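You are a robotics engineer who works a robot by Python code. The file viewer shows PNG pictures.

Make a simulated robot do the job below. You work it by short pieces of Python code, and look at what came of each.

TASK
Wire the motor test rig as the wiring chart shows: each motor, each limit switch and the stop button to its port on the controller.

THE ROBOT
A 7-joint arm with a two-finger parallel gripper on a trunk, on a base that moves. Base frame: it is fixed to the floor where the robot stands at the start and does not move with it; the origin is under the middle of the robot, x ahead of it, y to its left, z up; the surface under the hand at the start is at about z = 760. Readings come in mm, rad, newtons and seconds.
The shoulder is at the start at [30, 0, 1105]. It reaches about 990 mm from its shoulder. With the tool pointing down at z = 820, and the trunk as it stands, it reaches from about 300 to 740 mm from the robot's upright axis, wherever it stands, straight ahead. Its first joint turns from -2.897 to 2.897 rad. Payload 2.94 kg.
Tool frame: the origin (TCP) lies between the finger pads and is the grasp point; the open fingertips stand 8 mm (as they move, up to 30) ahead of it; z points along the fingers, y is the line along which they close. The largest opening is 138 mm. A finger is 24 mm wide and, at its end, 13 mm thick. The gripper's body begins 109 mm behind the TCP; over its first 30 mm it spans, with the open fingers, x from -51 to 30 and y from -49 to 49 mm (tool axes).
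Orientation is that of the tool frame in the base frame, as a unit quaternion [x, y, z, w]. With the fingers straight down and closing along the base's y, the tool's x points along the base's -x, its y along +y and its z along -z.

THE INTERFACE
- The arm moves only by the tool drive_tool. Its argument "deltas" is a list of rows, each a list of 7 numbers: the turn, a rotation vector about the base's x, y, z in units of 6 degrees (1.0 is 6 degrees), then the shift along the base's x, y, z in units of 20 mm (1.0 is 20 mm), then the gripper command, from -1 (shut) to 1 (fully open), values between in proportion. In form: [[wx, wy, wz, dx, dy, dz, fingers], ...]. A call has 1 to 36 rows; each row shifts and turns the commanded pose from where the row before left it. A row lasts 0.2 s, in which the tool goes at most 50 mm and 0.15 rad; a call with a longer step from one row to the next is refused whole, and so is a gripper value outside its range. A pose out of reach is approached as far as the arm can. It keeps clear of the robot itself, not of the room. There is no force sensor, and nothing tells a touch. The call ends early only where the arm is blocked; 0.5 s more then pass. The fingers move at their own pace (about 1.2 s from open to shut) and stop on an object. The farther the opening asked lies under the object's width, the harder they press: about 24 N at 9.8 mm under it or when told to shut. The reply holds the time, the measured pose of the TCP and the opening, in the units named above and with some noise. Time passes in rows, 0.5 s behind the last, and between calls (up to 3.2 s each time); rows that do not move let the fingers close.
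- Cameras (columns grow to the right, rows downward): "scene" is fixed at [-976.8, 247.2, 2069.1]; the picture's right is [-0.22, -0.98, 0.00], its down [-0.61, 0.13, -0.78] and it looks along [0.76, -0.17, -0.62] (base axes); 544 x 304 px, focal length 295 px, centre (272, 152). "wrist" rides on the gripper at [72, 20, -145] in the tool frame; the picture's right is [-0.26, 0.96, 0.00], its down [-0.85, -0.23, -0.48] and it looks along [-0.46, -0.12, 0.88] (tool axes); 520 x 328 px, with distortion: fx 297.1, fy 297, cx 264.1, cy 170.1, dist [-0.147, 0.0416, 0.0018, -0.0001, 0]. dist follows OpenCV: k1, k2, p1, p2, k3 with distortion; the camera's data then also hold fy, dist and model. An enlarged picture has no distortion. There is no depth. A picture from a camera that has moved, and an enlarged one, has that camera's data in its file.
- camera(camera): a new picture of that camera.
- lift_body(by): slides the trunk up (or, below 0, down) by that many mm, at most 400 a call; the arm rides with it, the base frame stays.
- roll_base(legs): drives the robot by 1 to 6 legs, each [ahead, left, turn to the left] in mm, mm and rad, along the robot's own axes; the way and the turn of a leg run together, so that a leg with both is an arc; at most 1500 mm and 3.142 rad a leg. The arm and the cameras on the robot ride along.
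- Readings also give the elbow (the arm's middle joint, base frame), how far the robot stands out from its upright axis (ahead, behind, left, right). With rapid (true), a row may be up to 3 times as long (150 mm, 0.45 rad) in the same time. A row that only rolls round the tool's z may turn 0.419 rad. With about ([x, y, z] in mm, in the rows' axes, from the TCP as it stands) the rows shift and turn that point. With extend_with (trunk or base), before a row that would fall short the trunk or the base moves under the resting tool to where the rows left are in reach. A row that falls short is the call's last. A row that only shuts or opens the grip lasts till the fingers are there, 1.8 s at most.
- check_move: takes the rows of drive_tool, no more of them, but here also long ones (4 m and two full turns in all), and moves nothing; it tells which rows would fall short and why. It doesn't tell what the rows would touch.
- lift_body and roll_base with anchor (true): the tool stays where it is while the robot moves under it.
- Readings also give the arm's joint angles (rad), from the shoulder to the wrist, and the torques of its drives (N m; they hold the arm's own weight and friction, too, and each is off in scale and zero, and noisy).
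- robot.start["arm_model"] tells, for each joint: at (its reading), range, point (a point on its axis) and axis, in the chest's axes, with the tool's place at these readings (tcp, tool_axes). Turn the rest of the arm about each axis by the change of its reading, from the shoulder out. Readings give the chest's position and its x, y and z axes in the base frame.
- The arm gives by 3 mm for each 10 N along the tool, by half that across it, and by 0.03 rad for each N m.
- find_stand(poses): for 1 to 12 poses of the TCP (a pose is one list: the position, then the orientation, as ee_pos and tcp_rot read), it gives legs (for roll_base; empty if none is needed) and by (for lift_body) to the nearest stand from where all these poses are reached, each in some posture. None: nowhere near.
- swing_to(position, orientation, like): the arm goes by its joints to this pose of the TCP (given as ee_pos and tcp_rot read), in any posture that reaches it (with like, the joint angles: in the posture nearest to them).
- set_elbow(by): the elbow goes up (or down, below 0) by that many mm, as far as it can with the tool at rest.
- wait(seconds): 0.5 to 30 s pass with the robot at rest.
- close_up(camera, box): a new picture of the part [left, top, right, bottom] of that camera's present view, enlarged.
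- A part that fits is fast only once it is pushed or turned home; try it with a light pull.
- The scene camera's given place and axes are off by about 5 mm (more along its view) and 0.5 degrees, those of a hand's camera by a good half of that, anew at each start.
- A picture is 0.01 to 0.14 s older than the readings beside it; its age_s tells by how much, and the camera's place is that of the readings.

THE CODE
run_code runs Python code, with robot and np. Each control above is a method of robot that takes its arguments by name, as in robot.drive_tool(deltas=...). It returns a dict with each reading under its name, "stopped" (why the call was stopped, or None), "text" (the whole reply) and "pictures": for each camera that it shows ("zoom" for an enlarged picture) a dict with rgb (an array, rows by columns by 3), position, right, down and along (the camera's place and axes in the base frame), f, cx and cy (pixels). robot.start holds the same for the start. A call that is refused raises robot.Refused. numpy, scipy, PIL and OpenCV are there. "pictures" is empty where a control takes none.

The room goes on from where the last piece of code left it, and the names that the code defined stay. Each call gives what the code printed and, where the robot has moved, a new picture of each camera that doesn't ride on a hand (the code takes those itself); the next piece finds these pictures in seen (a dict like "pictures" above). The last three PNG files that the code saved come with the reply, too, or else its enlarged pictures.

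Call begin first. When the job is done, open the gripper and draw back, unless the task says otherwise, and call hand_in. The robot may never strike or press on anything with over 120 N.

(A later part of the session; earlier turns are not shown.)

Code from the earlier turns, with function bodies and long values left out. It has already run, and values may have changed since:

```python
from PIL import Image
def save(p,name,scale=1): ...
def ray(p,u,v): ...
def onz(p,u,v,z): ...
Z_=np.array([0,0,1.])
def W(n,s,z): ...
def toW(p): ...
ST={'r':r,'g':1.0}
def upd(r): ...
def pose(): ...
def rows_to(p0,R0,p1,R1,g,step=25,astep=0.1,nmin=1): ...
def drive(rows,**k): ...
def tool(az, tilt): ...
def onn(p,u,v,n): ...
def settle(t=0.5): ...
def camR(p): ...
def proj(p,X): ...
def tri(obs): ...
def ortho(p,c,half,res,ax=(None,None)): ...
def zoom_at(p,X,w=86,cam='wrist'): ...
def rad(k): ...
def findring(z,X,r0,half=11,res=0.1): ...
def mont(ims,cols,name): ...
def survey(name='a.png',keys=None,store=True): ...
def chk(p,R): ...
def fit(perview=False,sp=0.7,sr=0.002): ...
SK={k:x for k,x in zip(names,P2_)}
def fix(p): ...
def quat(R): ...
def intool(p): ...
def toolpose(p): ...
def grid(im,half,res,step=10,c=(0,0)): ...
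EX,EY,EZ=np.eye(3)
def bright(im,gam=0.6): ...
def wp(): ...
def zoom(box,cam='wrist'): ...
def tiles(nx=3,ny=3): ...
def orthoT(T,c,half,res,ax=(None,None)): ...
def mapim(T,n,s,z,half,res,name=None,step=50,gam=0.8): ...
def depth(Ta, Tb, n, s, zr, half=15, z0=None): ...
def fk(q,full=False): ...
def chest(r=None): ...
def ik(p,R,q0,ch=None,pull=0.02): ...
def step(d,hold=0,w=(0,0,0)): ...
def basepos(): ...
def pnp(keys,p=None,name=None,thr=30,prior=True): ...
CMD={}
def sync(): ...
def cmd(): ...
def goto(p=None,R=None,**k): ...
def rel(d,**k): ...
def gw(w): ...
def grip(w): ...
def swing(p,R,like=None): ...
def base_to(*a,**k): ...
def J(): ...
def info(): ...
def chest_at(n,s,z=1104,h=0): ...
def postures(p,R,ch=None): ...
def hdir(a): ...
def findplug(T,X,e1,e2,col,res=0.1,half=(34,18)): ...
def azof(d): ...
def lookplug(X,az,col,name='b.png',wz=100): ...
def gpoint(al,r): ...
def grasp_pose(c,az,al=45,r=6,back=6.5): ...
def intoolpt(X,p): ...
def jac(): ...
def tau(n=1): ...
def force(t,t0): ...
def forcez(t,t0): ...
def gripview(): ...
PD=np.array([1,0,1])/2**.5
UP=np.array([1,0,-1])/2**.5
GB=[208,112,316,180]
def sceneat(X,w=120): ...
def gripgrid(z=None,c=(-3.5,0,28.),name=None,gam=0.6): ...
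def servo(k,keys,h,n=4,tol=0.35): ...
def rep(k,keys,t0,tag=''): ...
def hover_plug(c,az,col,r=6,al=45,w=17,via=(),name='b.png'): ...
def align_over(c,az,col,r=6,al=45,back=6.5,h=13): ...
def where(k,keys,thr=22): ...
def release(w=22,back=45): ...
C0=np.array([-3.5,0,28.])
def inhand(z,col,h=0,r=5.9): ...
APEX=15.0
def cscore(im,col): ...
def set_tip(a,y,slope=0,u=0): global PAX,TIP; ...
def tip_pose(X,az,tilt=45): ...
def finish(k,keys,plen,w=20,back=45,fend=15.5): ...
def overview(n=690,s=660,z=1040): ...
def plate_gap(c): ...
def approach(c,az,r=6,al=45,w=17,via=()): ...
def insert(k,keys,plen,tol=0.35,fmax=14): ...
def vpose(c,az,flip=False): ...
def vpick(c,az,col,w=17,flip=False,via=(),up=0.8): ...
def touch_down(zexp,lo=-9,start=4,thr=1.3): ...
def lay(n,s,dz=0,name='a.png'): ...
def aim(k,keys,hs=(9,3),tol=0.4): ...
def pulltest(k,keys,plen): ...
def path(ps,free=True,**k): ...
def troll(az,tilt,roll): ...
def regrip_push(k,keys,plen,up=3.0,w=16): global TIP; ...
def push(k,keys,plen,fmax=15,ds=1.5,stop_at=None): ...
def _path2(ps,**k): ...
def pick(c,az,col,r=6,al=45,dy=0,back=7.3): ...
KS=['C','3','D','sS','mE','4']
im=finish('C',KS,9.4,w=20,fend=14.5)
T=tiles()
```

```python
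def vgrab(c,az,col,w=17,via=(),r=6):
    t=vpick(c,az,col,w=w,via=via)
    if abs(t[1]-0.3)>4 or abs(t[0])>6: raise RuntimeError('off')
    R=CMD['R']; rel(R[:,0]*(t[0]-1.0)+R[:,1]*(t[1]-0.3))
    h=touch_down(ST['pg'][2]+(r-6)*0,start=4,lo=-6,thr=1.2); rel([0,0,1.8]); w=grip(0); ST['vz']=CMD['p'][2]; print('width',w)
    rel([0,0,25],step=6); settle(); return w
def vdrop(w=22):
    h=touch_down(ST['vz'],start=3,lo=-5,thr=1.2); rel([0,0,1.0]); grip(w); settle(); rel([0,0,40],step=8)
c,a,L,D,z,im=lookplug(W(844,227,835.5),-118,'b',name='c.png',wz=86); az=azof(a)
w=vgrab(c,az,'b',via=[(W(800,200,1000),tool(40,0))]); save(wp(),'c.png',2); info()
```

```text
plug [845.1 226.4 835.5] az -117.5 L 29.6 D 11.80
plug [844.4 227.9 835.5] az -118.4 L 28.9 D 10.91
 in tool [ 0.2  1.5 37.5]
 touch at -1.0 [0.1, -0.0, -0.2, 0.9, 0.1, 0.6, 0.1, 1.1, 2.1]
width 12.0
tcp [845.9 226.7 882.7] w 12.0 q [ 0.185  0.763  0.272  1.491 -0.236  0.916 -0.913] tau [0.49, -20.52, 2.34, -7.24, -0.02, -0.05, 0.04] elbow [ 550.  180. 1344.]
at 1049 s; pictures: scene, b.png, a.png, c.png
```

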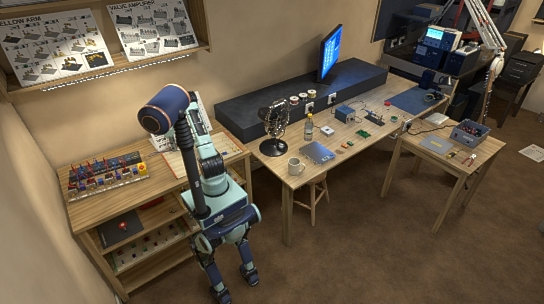

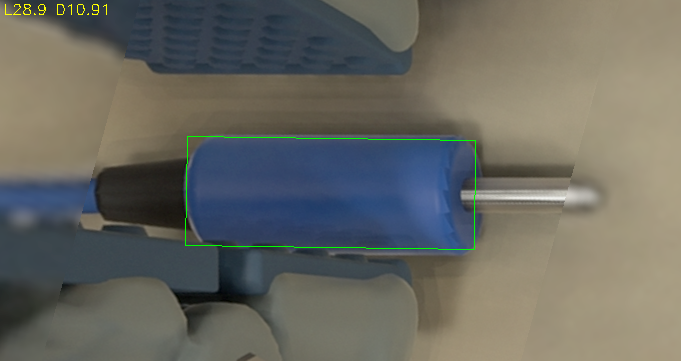

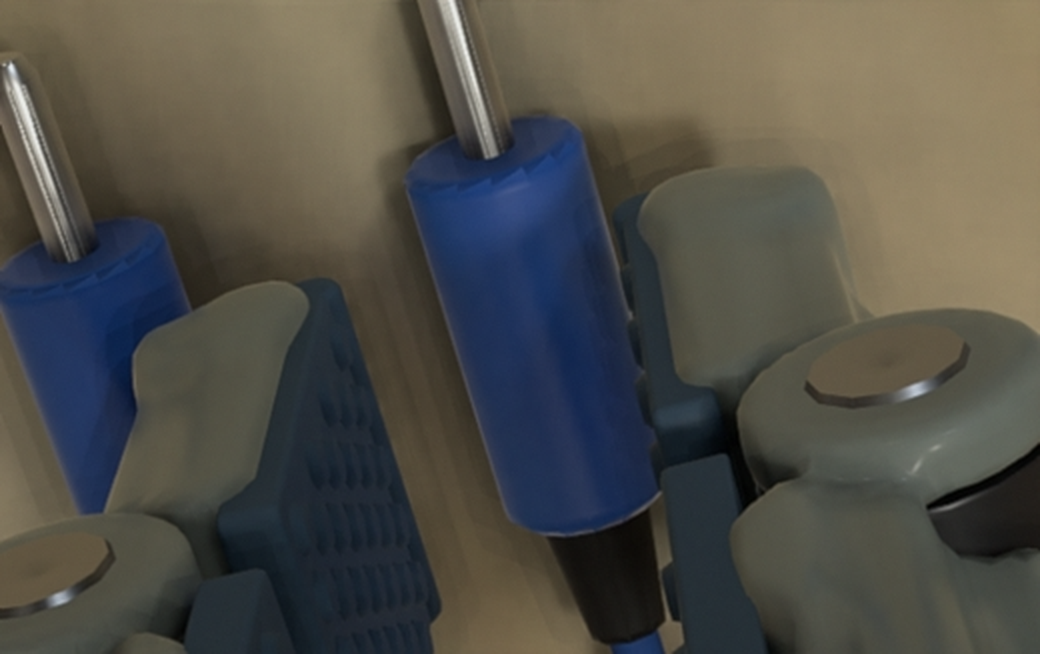

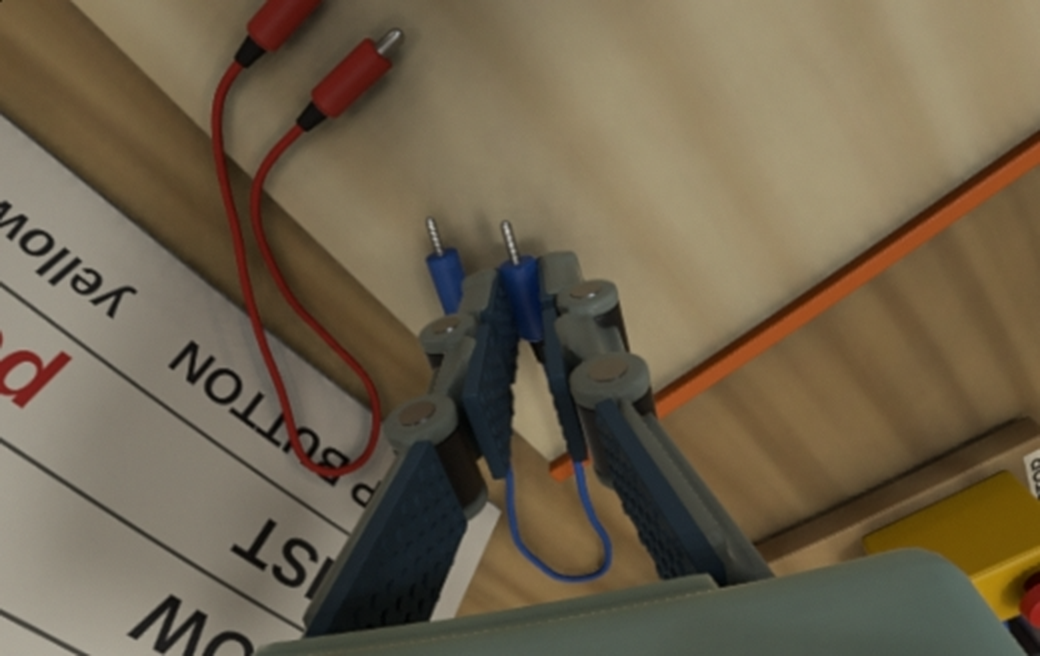

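```python
z_=CMD['p'][2]; goto(W(765,235,z_),tool(88,0),step=6,astep=0.05); goto(W(775,238,ST['vz']+10),step=5); vdrop(); 
goto(W(775,190,960),tool(88,-20),g=gw(60)); settle(2); save(wp(),'a.png',2)
c,a,L,D,z,im=lookplug(W(778,238,835.5),-92,'b',name='c.png',wz=130)
```

```text
touch at -2.0 [0.5, 0.5, -0.2, 0.5, 0.3, -0.0, 0.1, 1.9]
plug [775.8 238.5 835.5] az -121.1 L 27.7 D 11.20
at 1067 s; pictures: scene, a.png, c.png
```

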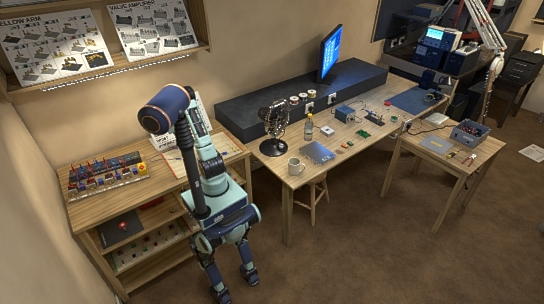

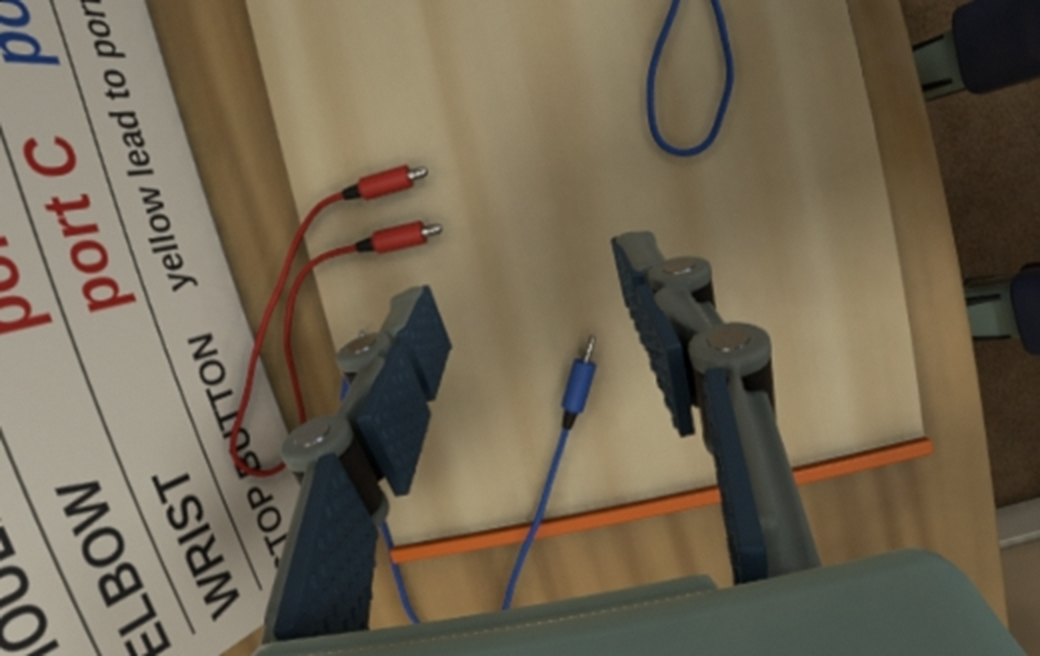

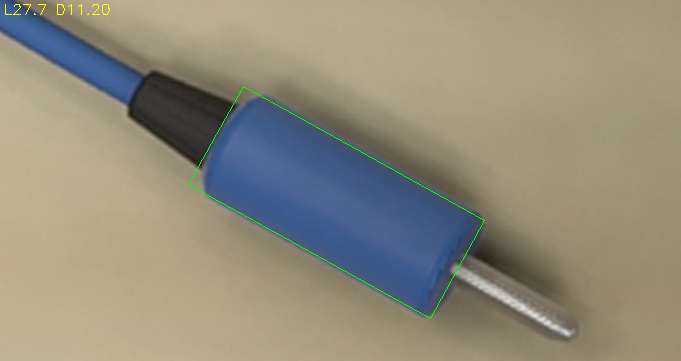

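```python
az=azof(a); c,a,L,D,z,im=lookplug(c,az,'b',name='c.png',wz=86); az=azof(a)
approach(c,az,w=20); m=pick(c,az,'b'); info()
```

```text
plug [775.8 238.4 835.5] az -121.1 L 27.6 D 11.20
 over {'apex': np.float64(17.38), 'rear': np.float64(-10.16), 'y': np.float64(2.23), 'slope': np.float64(-0.019)}
 touch at -1.3 [-0.1, 0.1, -0.3, -0.7, 0.2, -0.2, 0.3, -0.4, 1.9]
 down {'apex': np.float64(15.58), 'rear': np.float64(-12.38), 'y': np.float64(-2.26), 'slope': np.float64(0.03)}
 held 12.0 {'apex': np.float64(16.0), 'rear': np.float64(-11.06), 'y': np.float64(0.67), 'slope': np.float64(0.035)}
tcp [784.  253.3 880.6] w 12.0 q [-0.257  1.072  0.086  1.115 -0.539  1.625 -0.524] tau [0.78, -23.1, 0.33, -6.83, -0.61, 1.18, 0.04] elbow [ 595.  308. 1245.]
at 1081 s; pictures: scene, c.png, a.png
```

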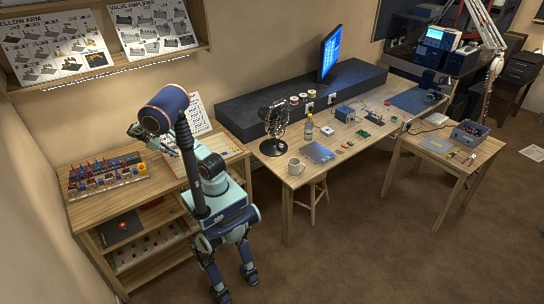

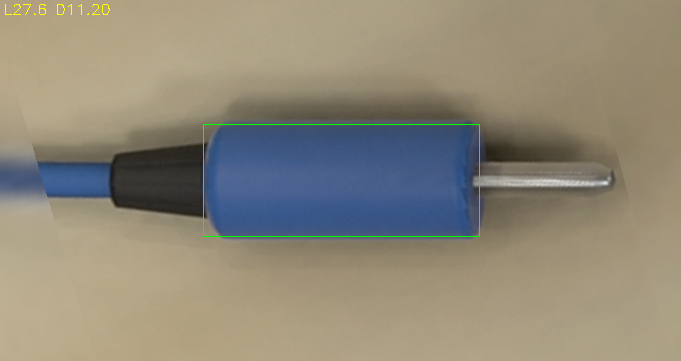

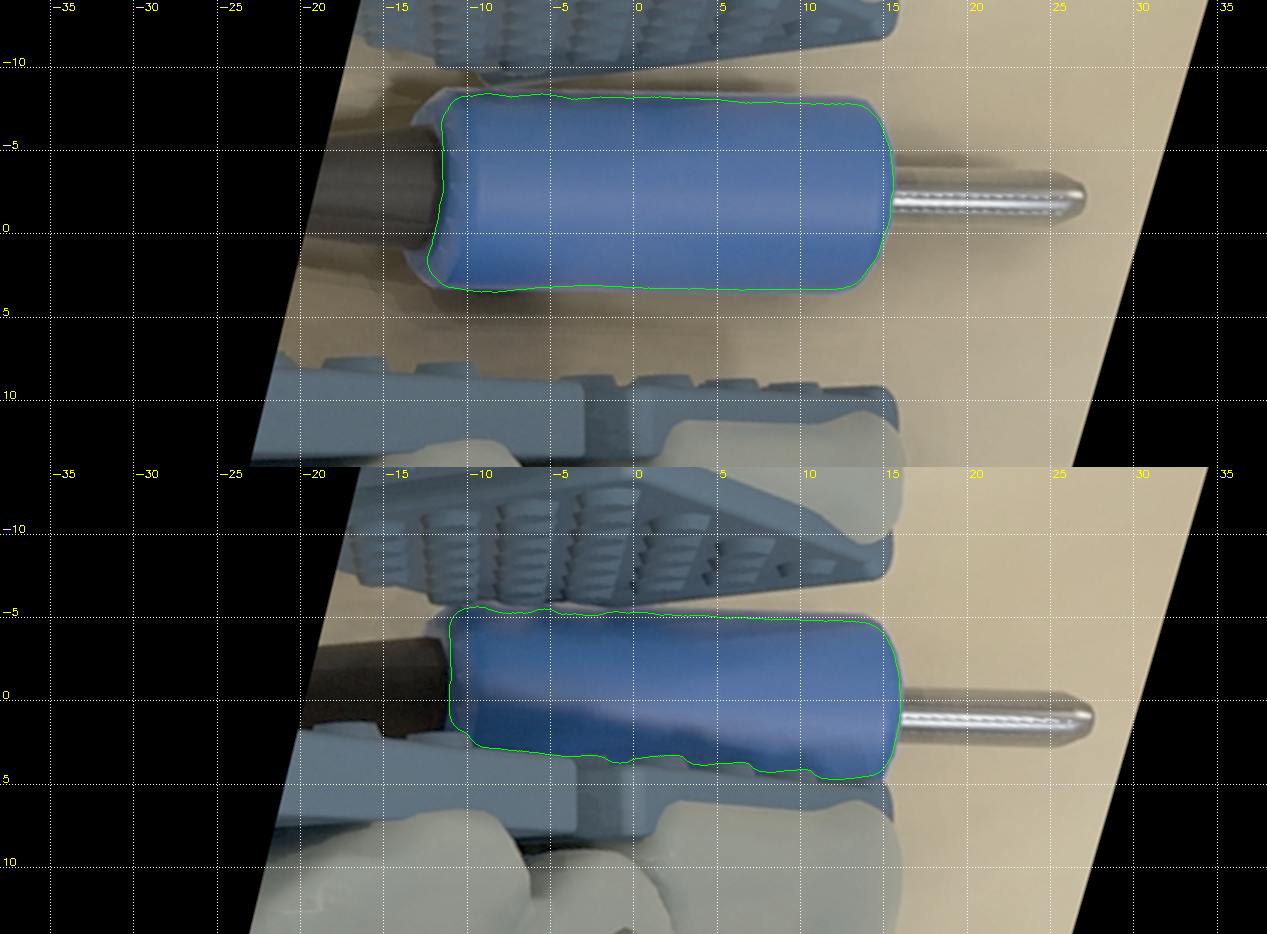

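```python
set_tip(27.35,1.05,0.025)
path([(W(770,240,1000),tool(70,-35)),(W(770,230,1150),tool(75,-8)),(W(760,220,1280),tool(60,-3)),(W(650,220,1280),tool(-20,-5))],step=12,astep=0.07); settle(); save(sceneat(W(700,230,1000),130),'b.png',2)
base_to(245,430); lay(618,520); info()
```

```text
base [248.486 433.144   0.025]
tcp [ 637.1  658.3 1061.5] w 12.0 q [-0.248  0.222  0.3    1.787 -0.005  1.204  0.737] tau [0.43, -13.21, 1.09, -8.36, 0.12, 0.13, 0.02] elbow [ 381.  471. 1446.]
at 1110 s; pictures: scene, b.png, a.png
```

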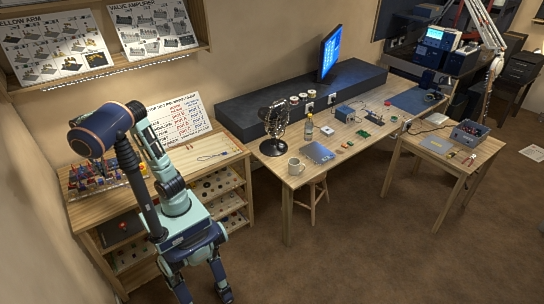

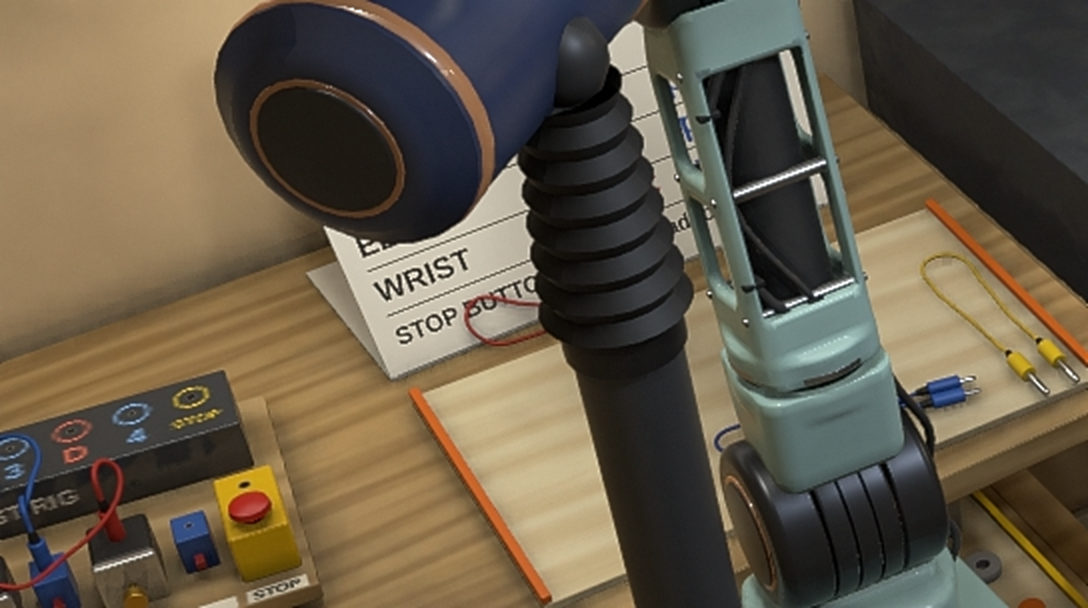

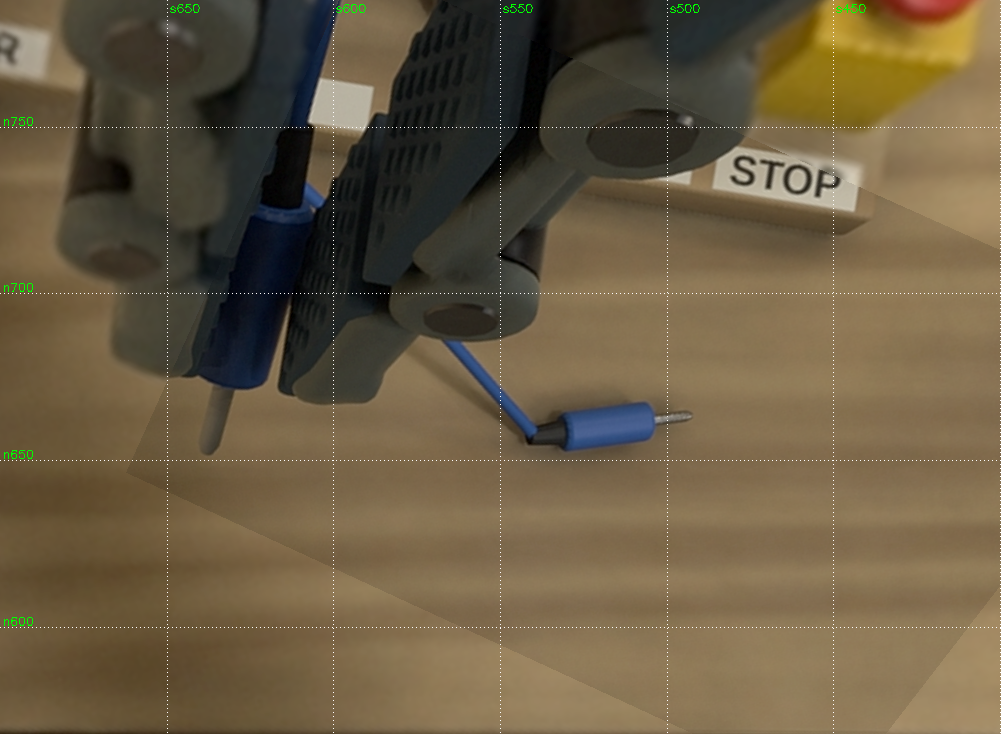

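```python
path([(W(700,680,1030),tool(-20,12)),(W(765,693,990),tool(-15,35)),tip_pose(SK['sS']+Z_*45,-9),tip_pose(SK['sS']+Z_*25,-9)],step=10,astep=0.06); settle(); info()
save(wp(),'a.png',2); gripgrid(name='b.png'); save(sceneat(W(820,680,900),70),'c.png',2)
```

```text
tcp [809.2 695.2 940.9] w 12.0 q [-0.798  0.548 -0.122  1.957 -1.403  0.539  2.101] tau [0.66, -17.86, -0.47, -7.21, -0.52, 0.71, 0.05] elbow [ 428.  588. 1394.]
at 1116 s; pictures: scene, a.png, b.png, c.png
```

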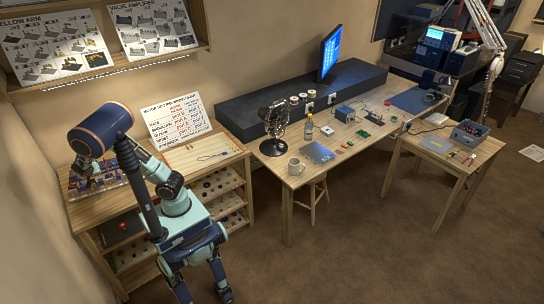

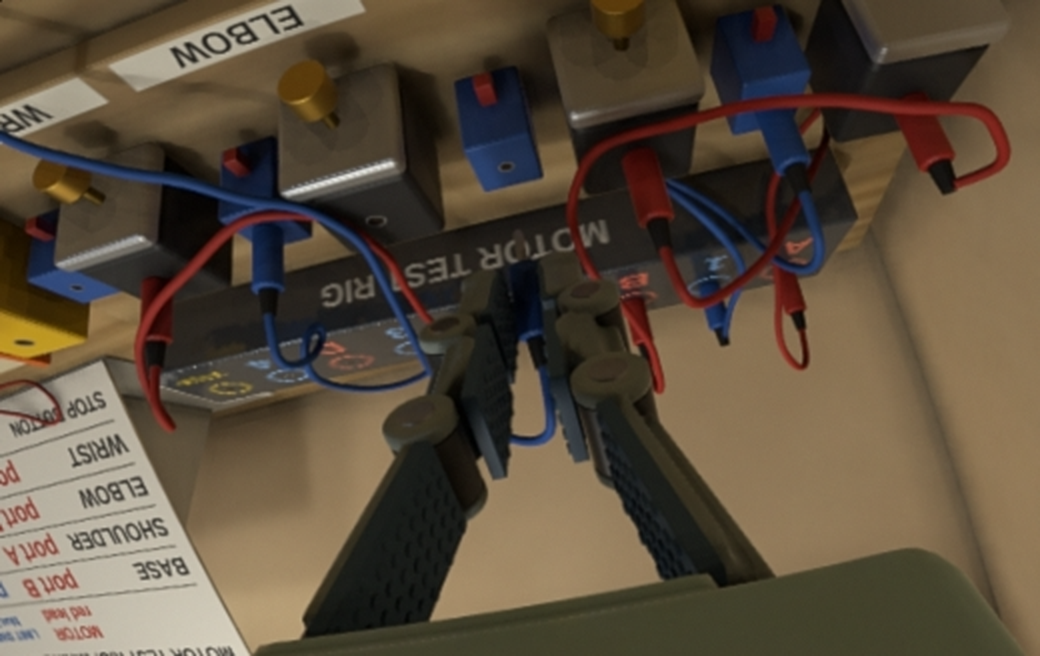

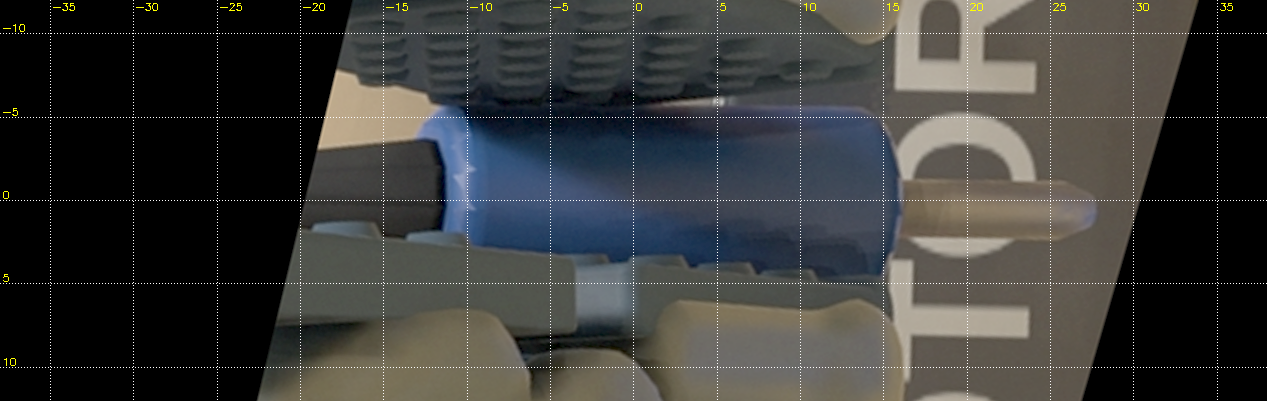

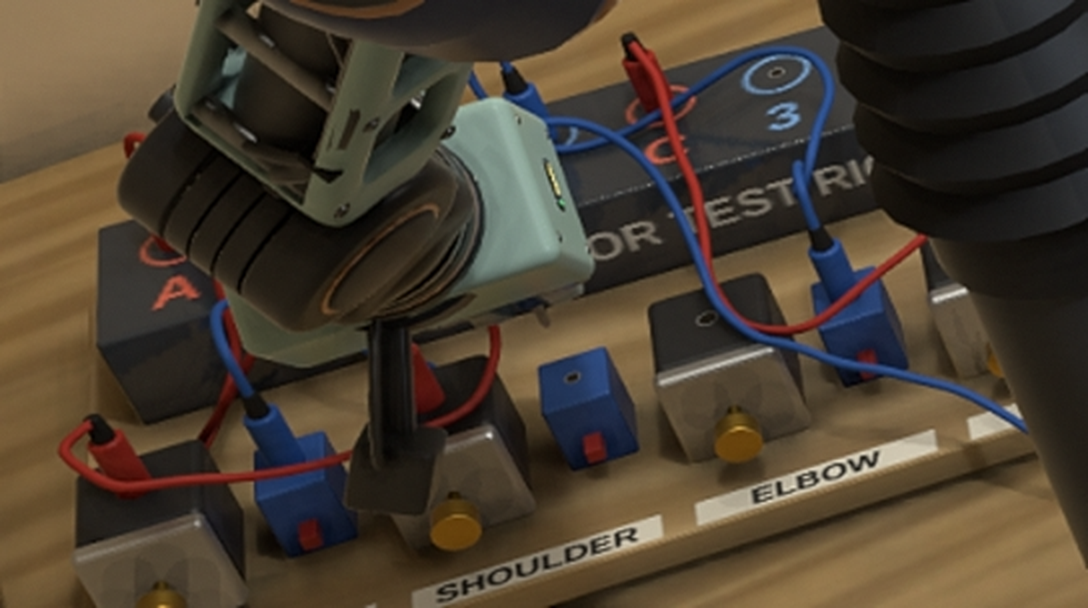

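```python
import inspect
print(info())
gripgrid(name='a.png')
```

```text
tcp [809.2 695.2 940.9] w 12.0 q [-0.798  0.548 -0.122  1.957 -1.403  0.539  2.101] tau [0.66, -17.86, -0.47, -7.21, -0.52, 0.71, 0.05] elbow [ 428.  588. 1394.]
None
at 1116 s; pictures: a.png
```

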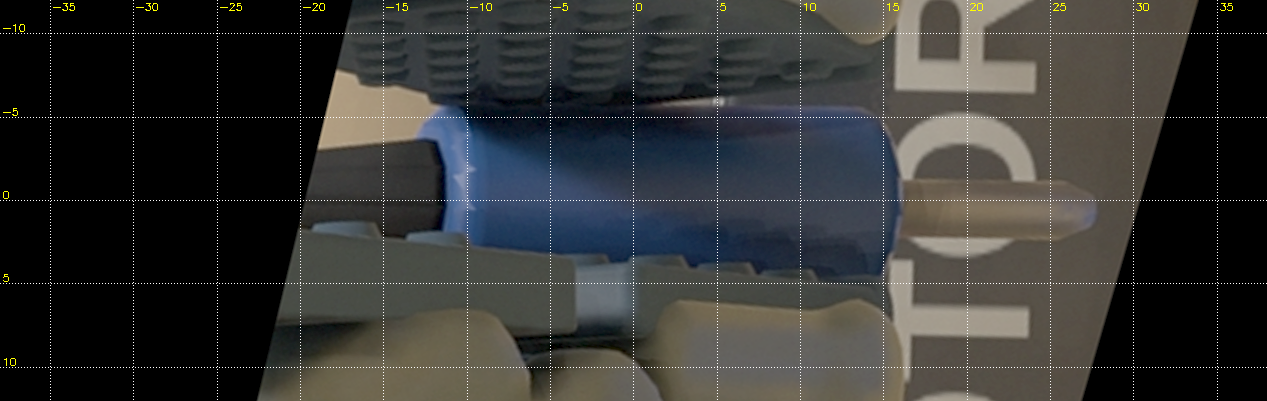

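```python
set_tip(27.45,0.65,0.015)
p=wp()
print(type(p), p.keys() if hasattr(p,'keys') else None)
save(p['rgb'],'a.png') if hasattr(p,'keys') else None
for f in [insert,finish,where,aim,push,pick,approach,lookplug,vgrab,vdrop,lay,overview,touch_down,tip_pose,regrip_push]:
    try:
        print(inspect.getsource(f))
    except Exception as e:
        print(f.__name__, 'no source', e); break
```

```text
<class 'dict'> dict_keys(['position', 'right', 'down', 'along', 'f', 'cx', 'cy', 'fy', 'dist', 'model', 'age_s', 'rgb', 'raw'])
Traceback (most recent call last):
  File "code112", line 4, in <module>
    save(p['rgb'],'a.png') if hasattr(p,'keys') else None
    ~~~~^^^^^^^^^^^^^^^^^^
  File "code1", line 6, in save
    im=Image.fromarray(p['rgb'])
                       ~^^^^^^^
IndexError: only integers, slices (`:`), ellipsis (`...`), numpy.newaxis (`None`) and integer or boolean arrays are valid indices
at 1116 s; pictures: none, as the robot has not moved
```

```python
save(p,'a.png')
import dis
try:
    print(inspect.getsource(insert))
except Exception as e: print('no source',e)
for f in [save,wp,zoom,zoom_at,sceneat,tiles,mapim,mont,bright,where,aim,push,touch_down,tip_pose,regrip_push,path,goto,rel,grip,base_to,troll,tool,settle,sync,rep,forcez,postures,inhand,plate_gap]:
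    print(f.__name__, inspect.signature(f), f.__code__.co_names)
```

```text
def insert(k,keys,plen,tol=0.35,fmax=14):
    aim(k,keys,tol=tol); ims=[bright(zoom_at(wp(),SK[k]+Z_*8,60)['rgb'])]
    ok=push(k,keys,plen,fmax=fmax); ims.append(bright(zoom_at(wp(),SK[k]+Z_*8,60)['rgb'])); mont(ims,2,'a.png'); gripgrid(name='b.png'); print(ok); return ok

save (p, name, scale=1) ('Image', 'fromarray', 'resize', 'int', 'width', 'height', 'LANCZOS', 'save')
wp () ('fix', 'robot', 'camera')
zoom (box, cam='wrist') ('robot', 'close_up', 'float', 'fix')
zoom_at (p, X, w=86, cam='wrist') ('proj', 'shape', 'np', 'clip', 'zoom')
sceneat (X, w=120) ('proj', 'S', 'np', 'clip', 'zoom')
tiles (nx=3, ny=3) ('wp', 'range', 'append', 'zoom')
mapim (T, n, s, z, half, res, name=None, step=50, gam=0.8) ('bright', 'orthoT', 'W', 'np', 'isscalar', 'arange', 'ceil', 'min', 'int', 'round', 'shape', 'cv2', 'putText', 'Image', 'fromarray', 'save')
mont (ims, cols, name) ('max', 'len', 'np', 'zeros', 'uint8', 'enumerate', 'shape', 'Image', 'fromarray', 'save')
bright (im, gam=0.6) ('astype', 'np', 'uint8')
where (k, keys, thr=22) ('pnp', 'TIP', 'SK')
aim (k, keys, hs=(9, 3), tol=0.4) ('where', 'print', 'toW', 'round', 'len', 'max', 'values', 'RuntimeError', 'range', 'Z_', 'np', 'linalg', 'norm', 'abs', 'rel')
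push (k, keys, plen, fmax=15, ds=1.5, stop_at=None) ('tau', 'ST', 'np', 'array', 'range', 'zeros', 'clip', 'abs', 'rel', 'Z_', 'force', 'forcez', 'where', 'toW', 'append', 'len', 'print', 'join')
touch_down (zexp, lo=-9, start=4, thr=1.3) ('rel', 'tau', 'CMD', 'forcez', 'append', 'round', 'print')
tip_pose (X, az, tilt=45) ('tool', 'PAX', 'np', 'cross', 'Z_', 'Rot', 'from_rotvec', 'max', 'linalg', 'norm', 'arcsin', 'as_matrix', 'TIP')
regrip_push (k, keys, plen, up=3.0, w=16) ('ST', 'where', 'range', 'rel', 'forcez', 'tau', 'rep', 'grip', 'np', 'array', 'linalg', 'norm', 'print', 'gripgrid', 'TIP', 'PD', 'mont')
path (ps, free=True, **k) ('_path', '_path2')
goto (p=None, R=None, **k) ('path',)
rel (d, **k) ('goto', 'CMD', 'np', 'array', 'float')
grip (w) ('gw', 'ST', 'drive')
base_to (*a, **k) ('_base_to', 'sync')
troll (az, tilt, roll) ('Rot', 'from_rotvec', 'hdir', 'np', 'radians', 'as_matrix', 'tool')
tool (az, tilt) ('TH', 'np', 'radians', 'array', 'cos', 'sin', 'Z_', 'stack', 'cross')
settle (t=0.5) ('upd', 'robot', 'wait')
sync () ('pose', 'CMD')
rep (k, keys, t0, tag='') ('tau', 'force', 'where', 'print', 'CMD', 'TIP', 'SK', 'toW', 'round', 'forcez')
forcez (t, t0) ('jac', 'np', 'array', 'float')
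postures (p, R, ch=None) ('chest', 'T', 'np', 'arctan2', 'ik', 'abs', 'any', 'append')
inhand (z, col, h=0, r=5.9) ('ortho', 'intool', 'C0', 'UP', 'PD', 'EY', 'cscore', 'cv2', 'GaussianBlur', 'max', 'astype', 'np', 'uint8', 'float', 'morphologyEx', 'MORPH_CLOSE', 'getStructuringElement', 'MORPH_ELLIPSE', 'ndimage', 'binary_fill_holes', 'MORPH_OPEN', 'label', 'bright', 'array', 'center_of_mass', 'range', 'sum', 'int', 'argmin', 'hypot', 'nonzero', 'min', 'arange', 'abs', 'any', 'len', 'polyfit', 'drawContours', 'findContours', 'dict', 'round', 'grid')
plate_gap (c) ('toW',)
at 1116 s; pictures: a.png
```

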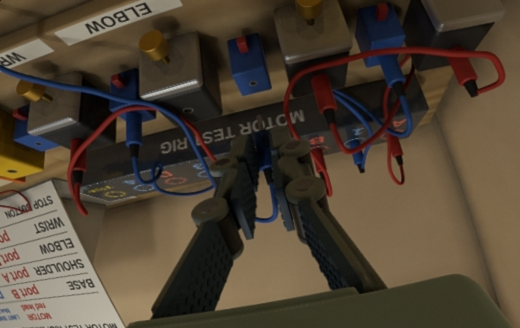

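```python
print(C0,APEX,PD,UP,EY,GB)
print(pnp(list(SK),name='a.png',thr=22)[2])
```

```text
[-3.5  0.  28. ] 15.0 [0.7071 0.     0.7071] [ 0.7071  0.     -0.7071] [0. 1. 0.] [208, 112, 316, 180]
{'sS': 0.02, 'mE': 0.02, 'sW': 0.0, 'D': 0.02, '4': 0.05, 'STOP': 0.04}
at 1116 s; pictures: a.png
```

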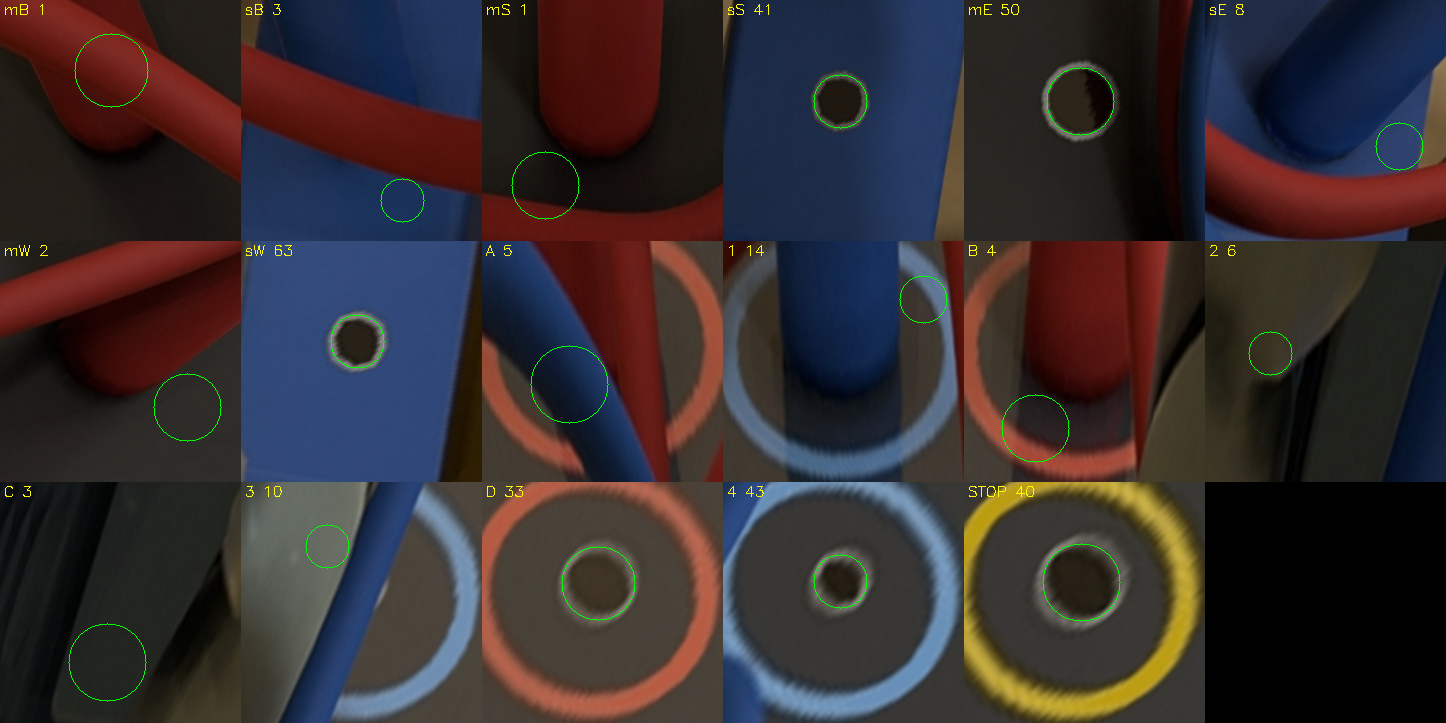

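```python
KS=['sS','mE','sW','D','4','STOP']
ok=insert('sS',KS,14)
```

```text
start [ 0.67 -0.2  25.82] {'sS': 0.02, 'mE': 0.02, 'sW': 0.0, 'D': 0.02, '4': 0.05, 'STOP': 0.04}
  h 9 [ 0.37  1.72 10.24] 3 True 0.02
  h 9 [-0.48  0.29  8.68] 6 True 0.16
  h 3 [-0.12 -0.16  4.57] 6 True 0.04
  h 3 [-0.38 -0.16  3.62] 6 True 0.04
  h 3 [0.39 0.55 3.43] 6 True 0.07
  h 3 [0.65 0.68 3.27] 6 True 0.04
  h 3 [ 0.66 -0.39  2.5 ] 6 True 0.07
(-0.1 -0.2 1.4|0N 5) (-1.4 -0.3 -0.2|-0N 5) (-0.4 -0.5 -1.4|-0N 5) (-0.3 0.1 -2.4|0N 4) (-0.3 0.0 -2.7|2N 5) (-0.3 0.0 -4.3|3N 5) (-0.2 0.1 -6.0|2N 5) (-0.2 0.1 -7.4|2N 5) (-0.2 -0.1 -7.9|4N 5) (-0.2 0.1 -8.7|6N 5) (-0.0 0.2 -9.3|9N 5) (0.2 0.2 -9.6|10N 5) (0.5 0.1 -10.0|10N 5) (0.6 0.1 -12.5|8N 5) (0.7 0.1 -13.4|8N 5) (0.8 0.1 -14.1|11N 5) (0.9 0.1 -14.1|15N 5)
True
at 1129 s; pictures: scene, a.png, b.png
```

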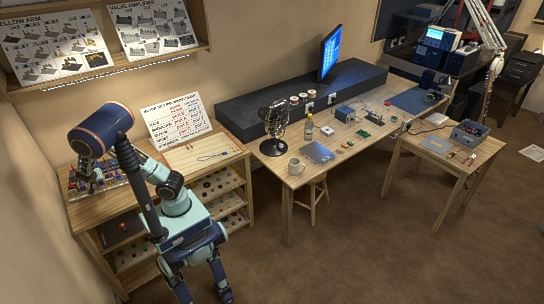

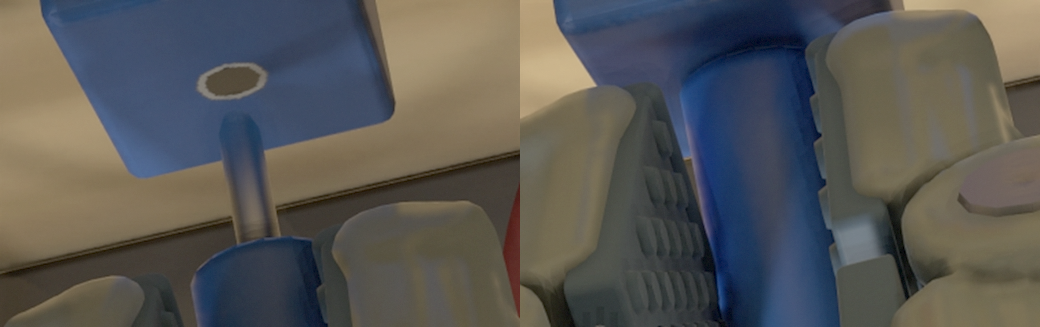

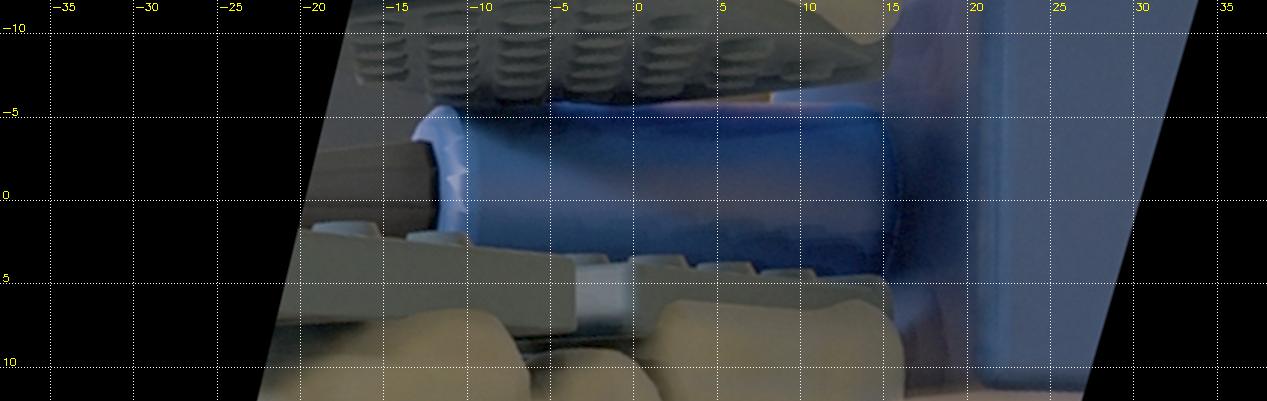

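```python
im=finish('sS',KS,14,w=18,fend=14.5); Image.fromarray(im).save('a.png')
goto(W(720,690,1020),tool(-5,20))
T=overview(690,600,1040); info()
```

```text
pull -4.5 N: depth -14.10 -> -14.15
 rest 1.9
tcp [ 690.3  600.7 1040.1] w 137.8 q [-0.117  0.311  0.283  1.735 -0.052  1.192  0.433] tau [0.42, -15.04, 1.34, -8.06, 0.05, 0.06, 0.06] elbow [ 416.  463. 1436.]
at 1138 s; pictures: scene, a.png, c.png
```

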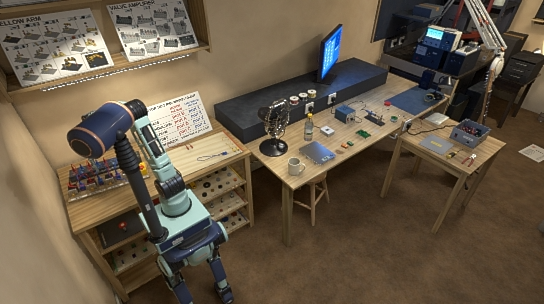

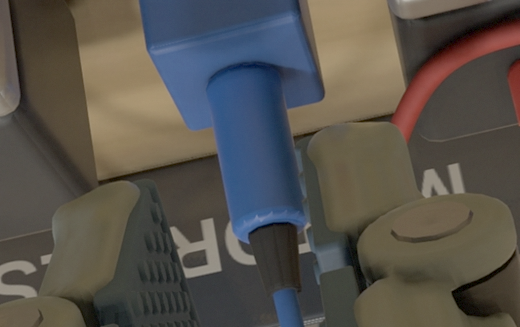

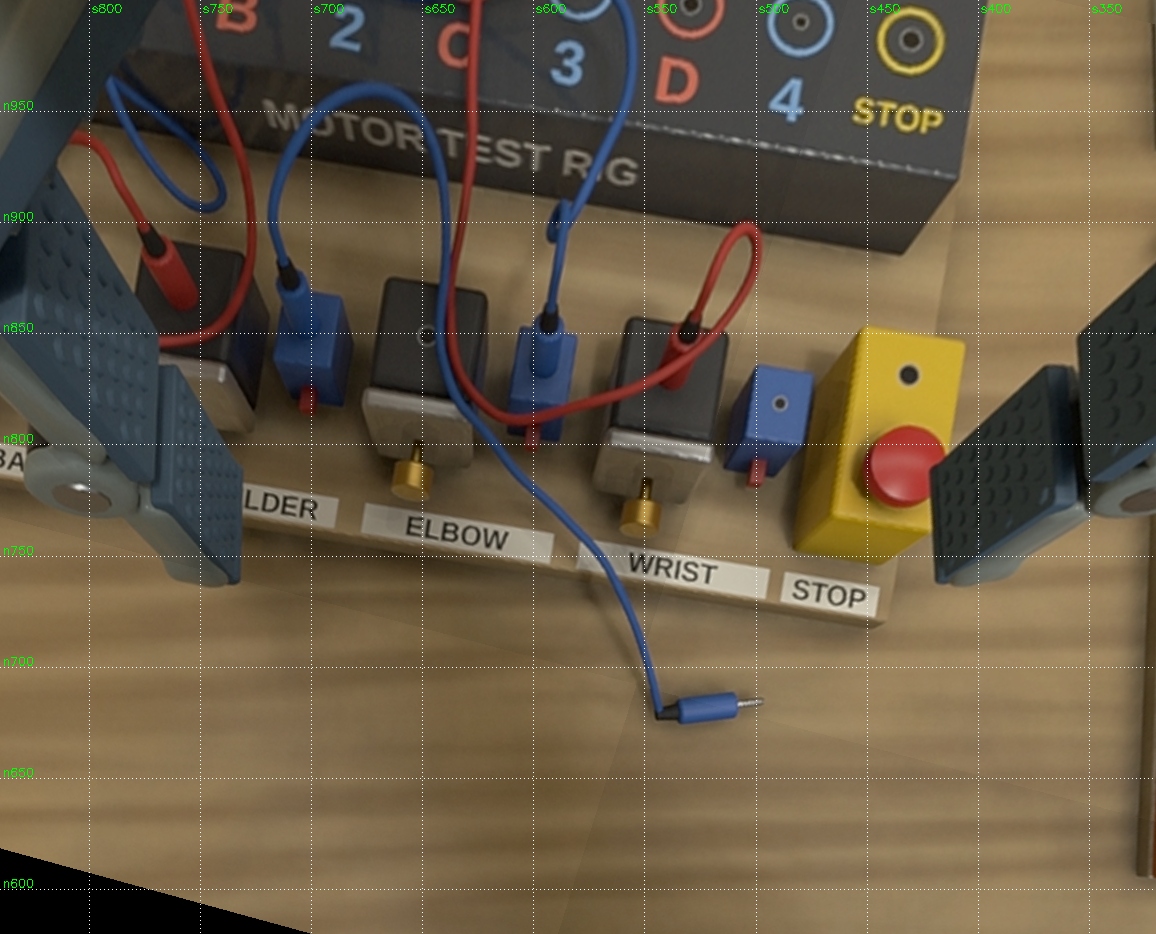

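```python
settle(2.0)
c,a,L,D,z,im=lookplug(W(682,522,827.5),-83,'b','b.png'); print(plate_gap(c)); az=azof(a)
approach(c,az,6,45,17,via=[(W(680,560,1010),tool(45,-15))]); settle(); info()
c2,a2,L,D,z,im=lookplug(c,az,'b','b.png'); save(wp(),'a.png',2)
```

```text
plug [681.8 521.  827.5] az -83.2 L 26.8 D 11.40
48.676577347035135
tcp [679.4 543.4 921.3] w 17.2 q [-0.358  0.681  0.382  1.838 -0.866  1.367 -0.443] tau [0.5, -17.85, 1.92, -5.46, -0.48, 1.14, 0.04] elbow [ 507.  535. 1366.]
plug [685.6 520.3 827.5] az -85.3 L 26.8 D 6.32
at 1146 s; pictures: scene, b.png, a.png
```

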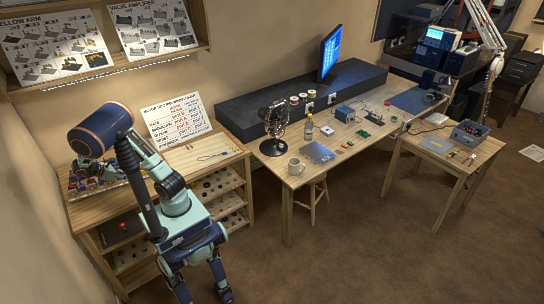

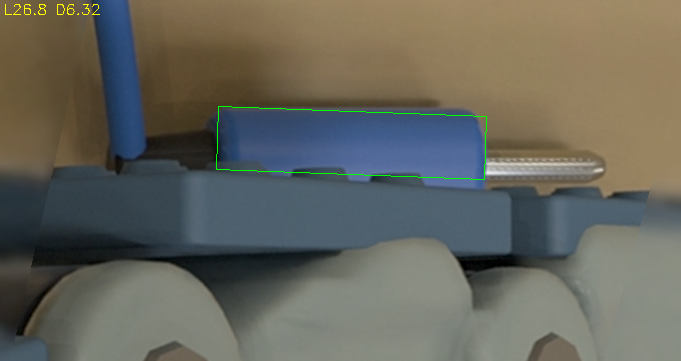

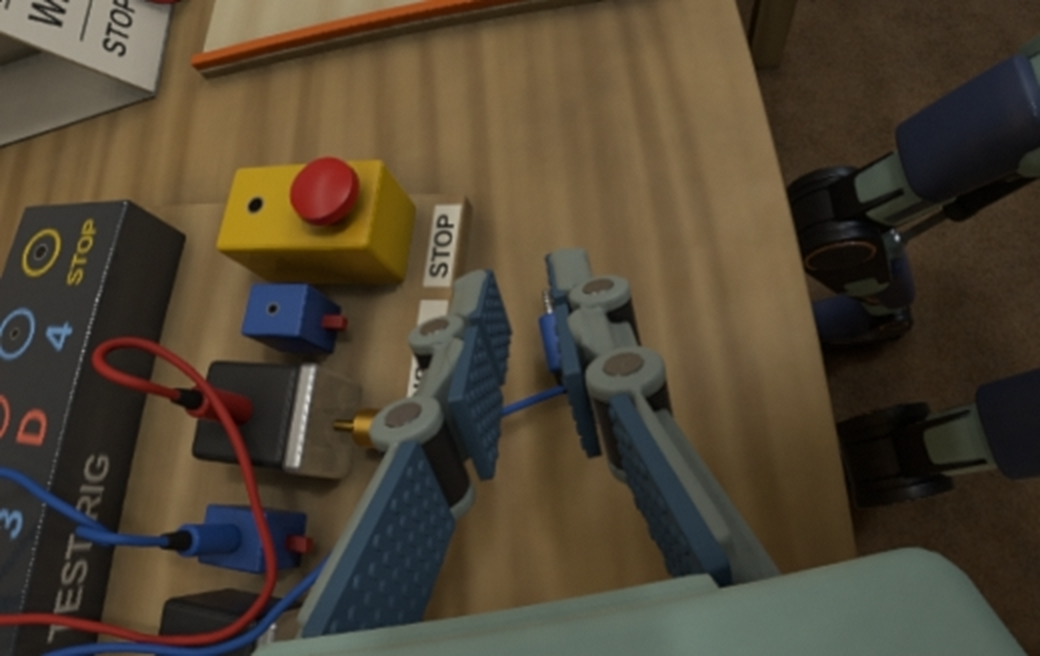

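```python
m=pick(c,az,'b'); info()
```

```text
over {'apex': np.float64(17.62), 'rear': np.float64(-9.56), 'y': np.float64(0.02), 'slope': np.float64(-0.013)}
 touch at -2.6 [-0.1, 0.1, 0.3, -0.0, 0.1, 0.1, 0.1, 0.2, 0.2, 2.3]
 down {'apex': np.float64(14.8), 'rear': np.float64(-12.38), 'y': np.float64(2.56), 'slope': np.float64(-0.017)}
 held 11.9 {'apex': np.float64(14.44), 'rear': np.float64(-12.68), 'y': np.float64(0.44), 'slope': np.float64(0.064)}
tcp [681.1 538.  873.4] w 11.9 q [-0.377  0.777  0.34   1.843 -0.913  1.288 -0.375] tau [0.54, -18.01, 1.73, -4.79, -0.44, 1.2, 0.08] elbow [ 528.  549. 1337.]
at 1158 s; pictures: scene, a.png
```

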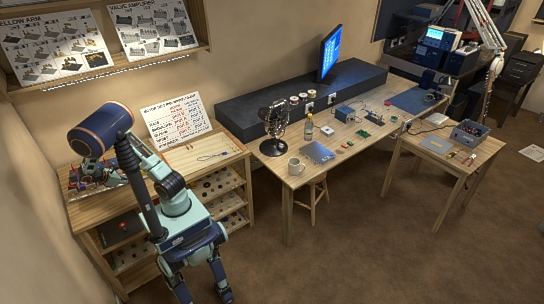

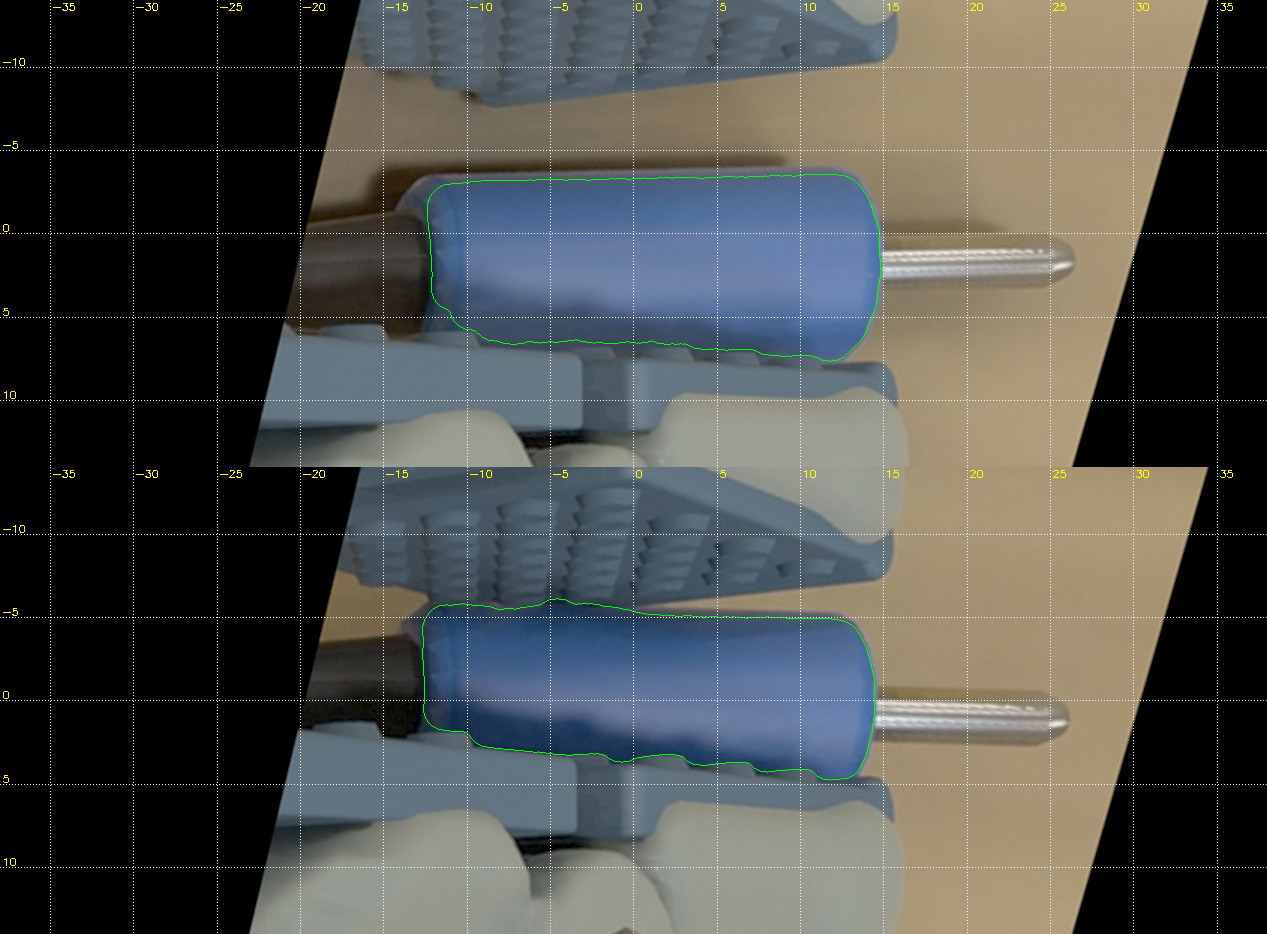

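```python
set_tip(25.9,1.1,0.035)
path([(W(690,560,1000),tool(92,-40)),(W(740,610,1110),tool(85,-20)),(W(810,650,1150),tool(80,10))],step=12,astep=0.07); settle(1.0); info()
save(wp(),'a.png',2); save(sceneat(W(850,620,1000),130),'b.png',2)
```

```text
tcp [ 809.6  649.8 1149.2] w 11.9 q [ 0.038  0.539  0.565  1.14  -0.14   1.429 -0.92 ] tau [0.63, -18.19, 3.01, -8.63, 0.28, -0.21, 0.04] elbow [ 489.  444. 1398.]
at 1166 s; pictures: scene, a.png, b.png
```

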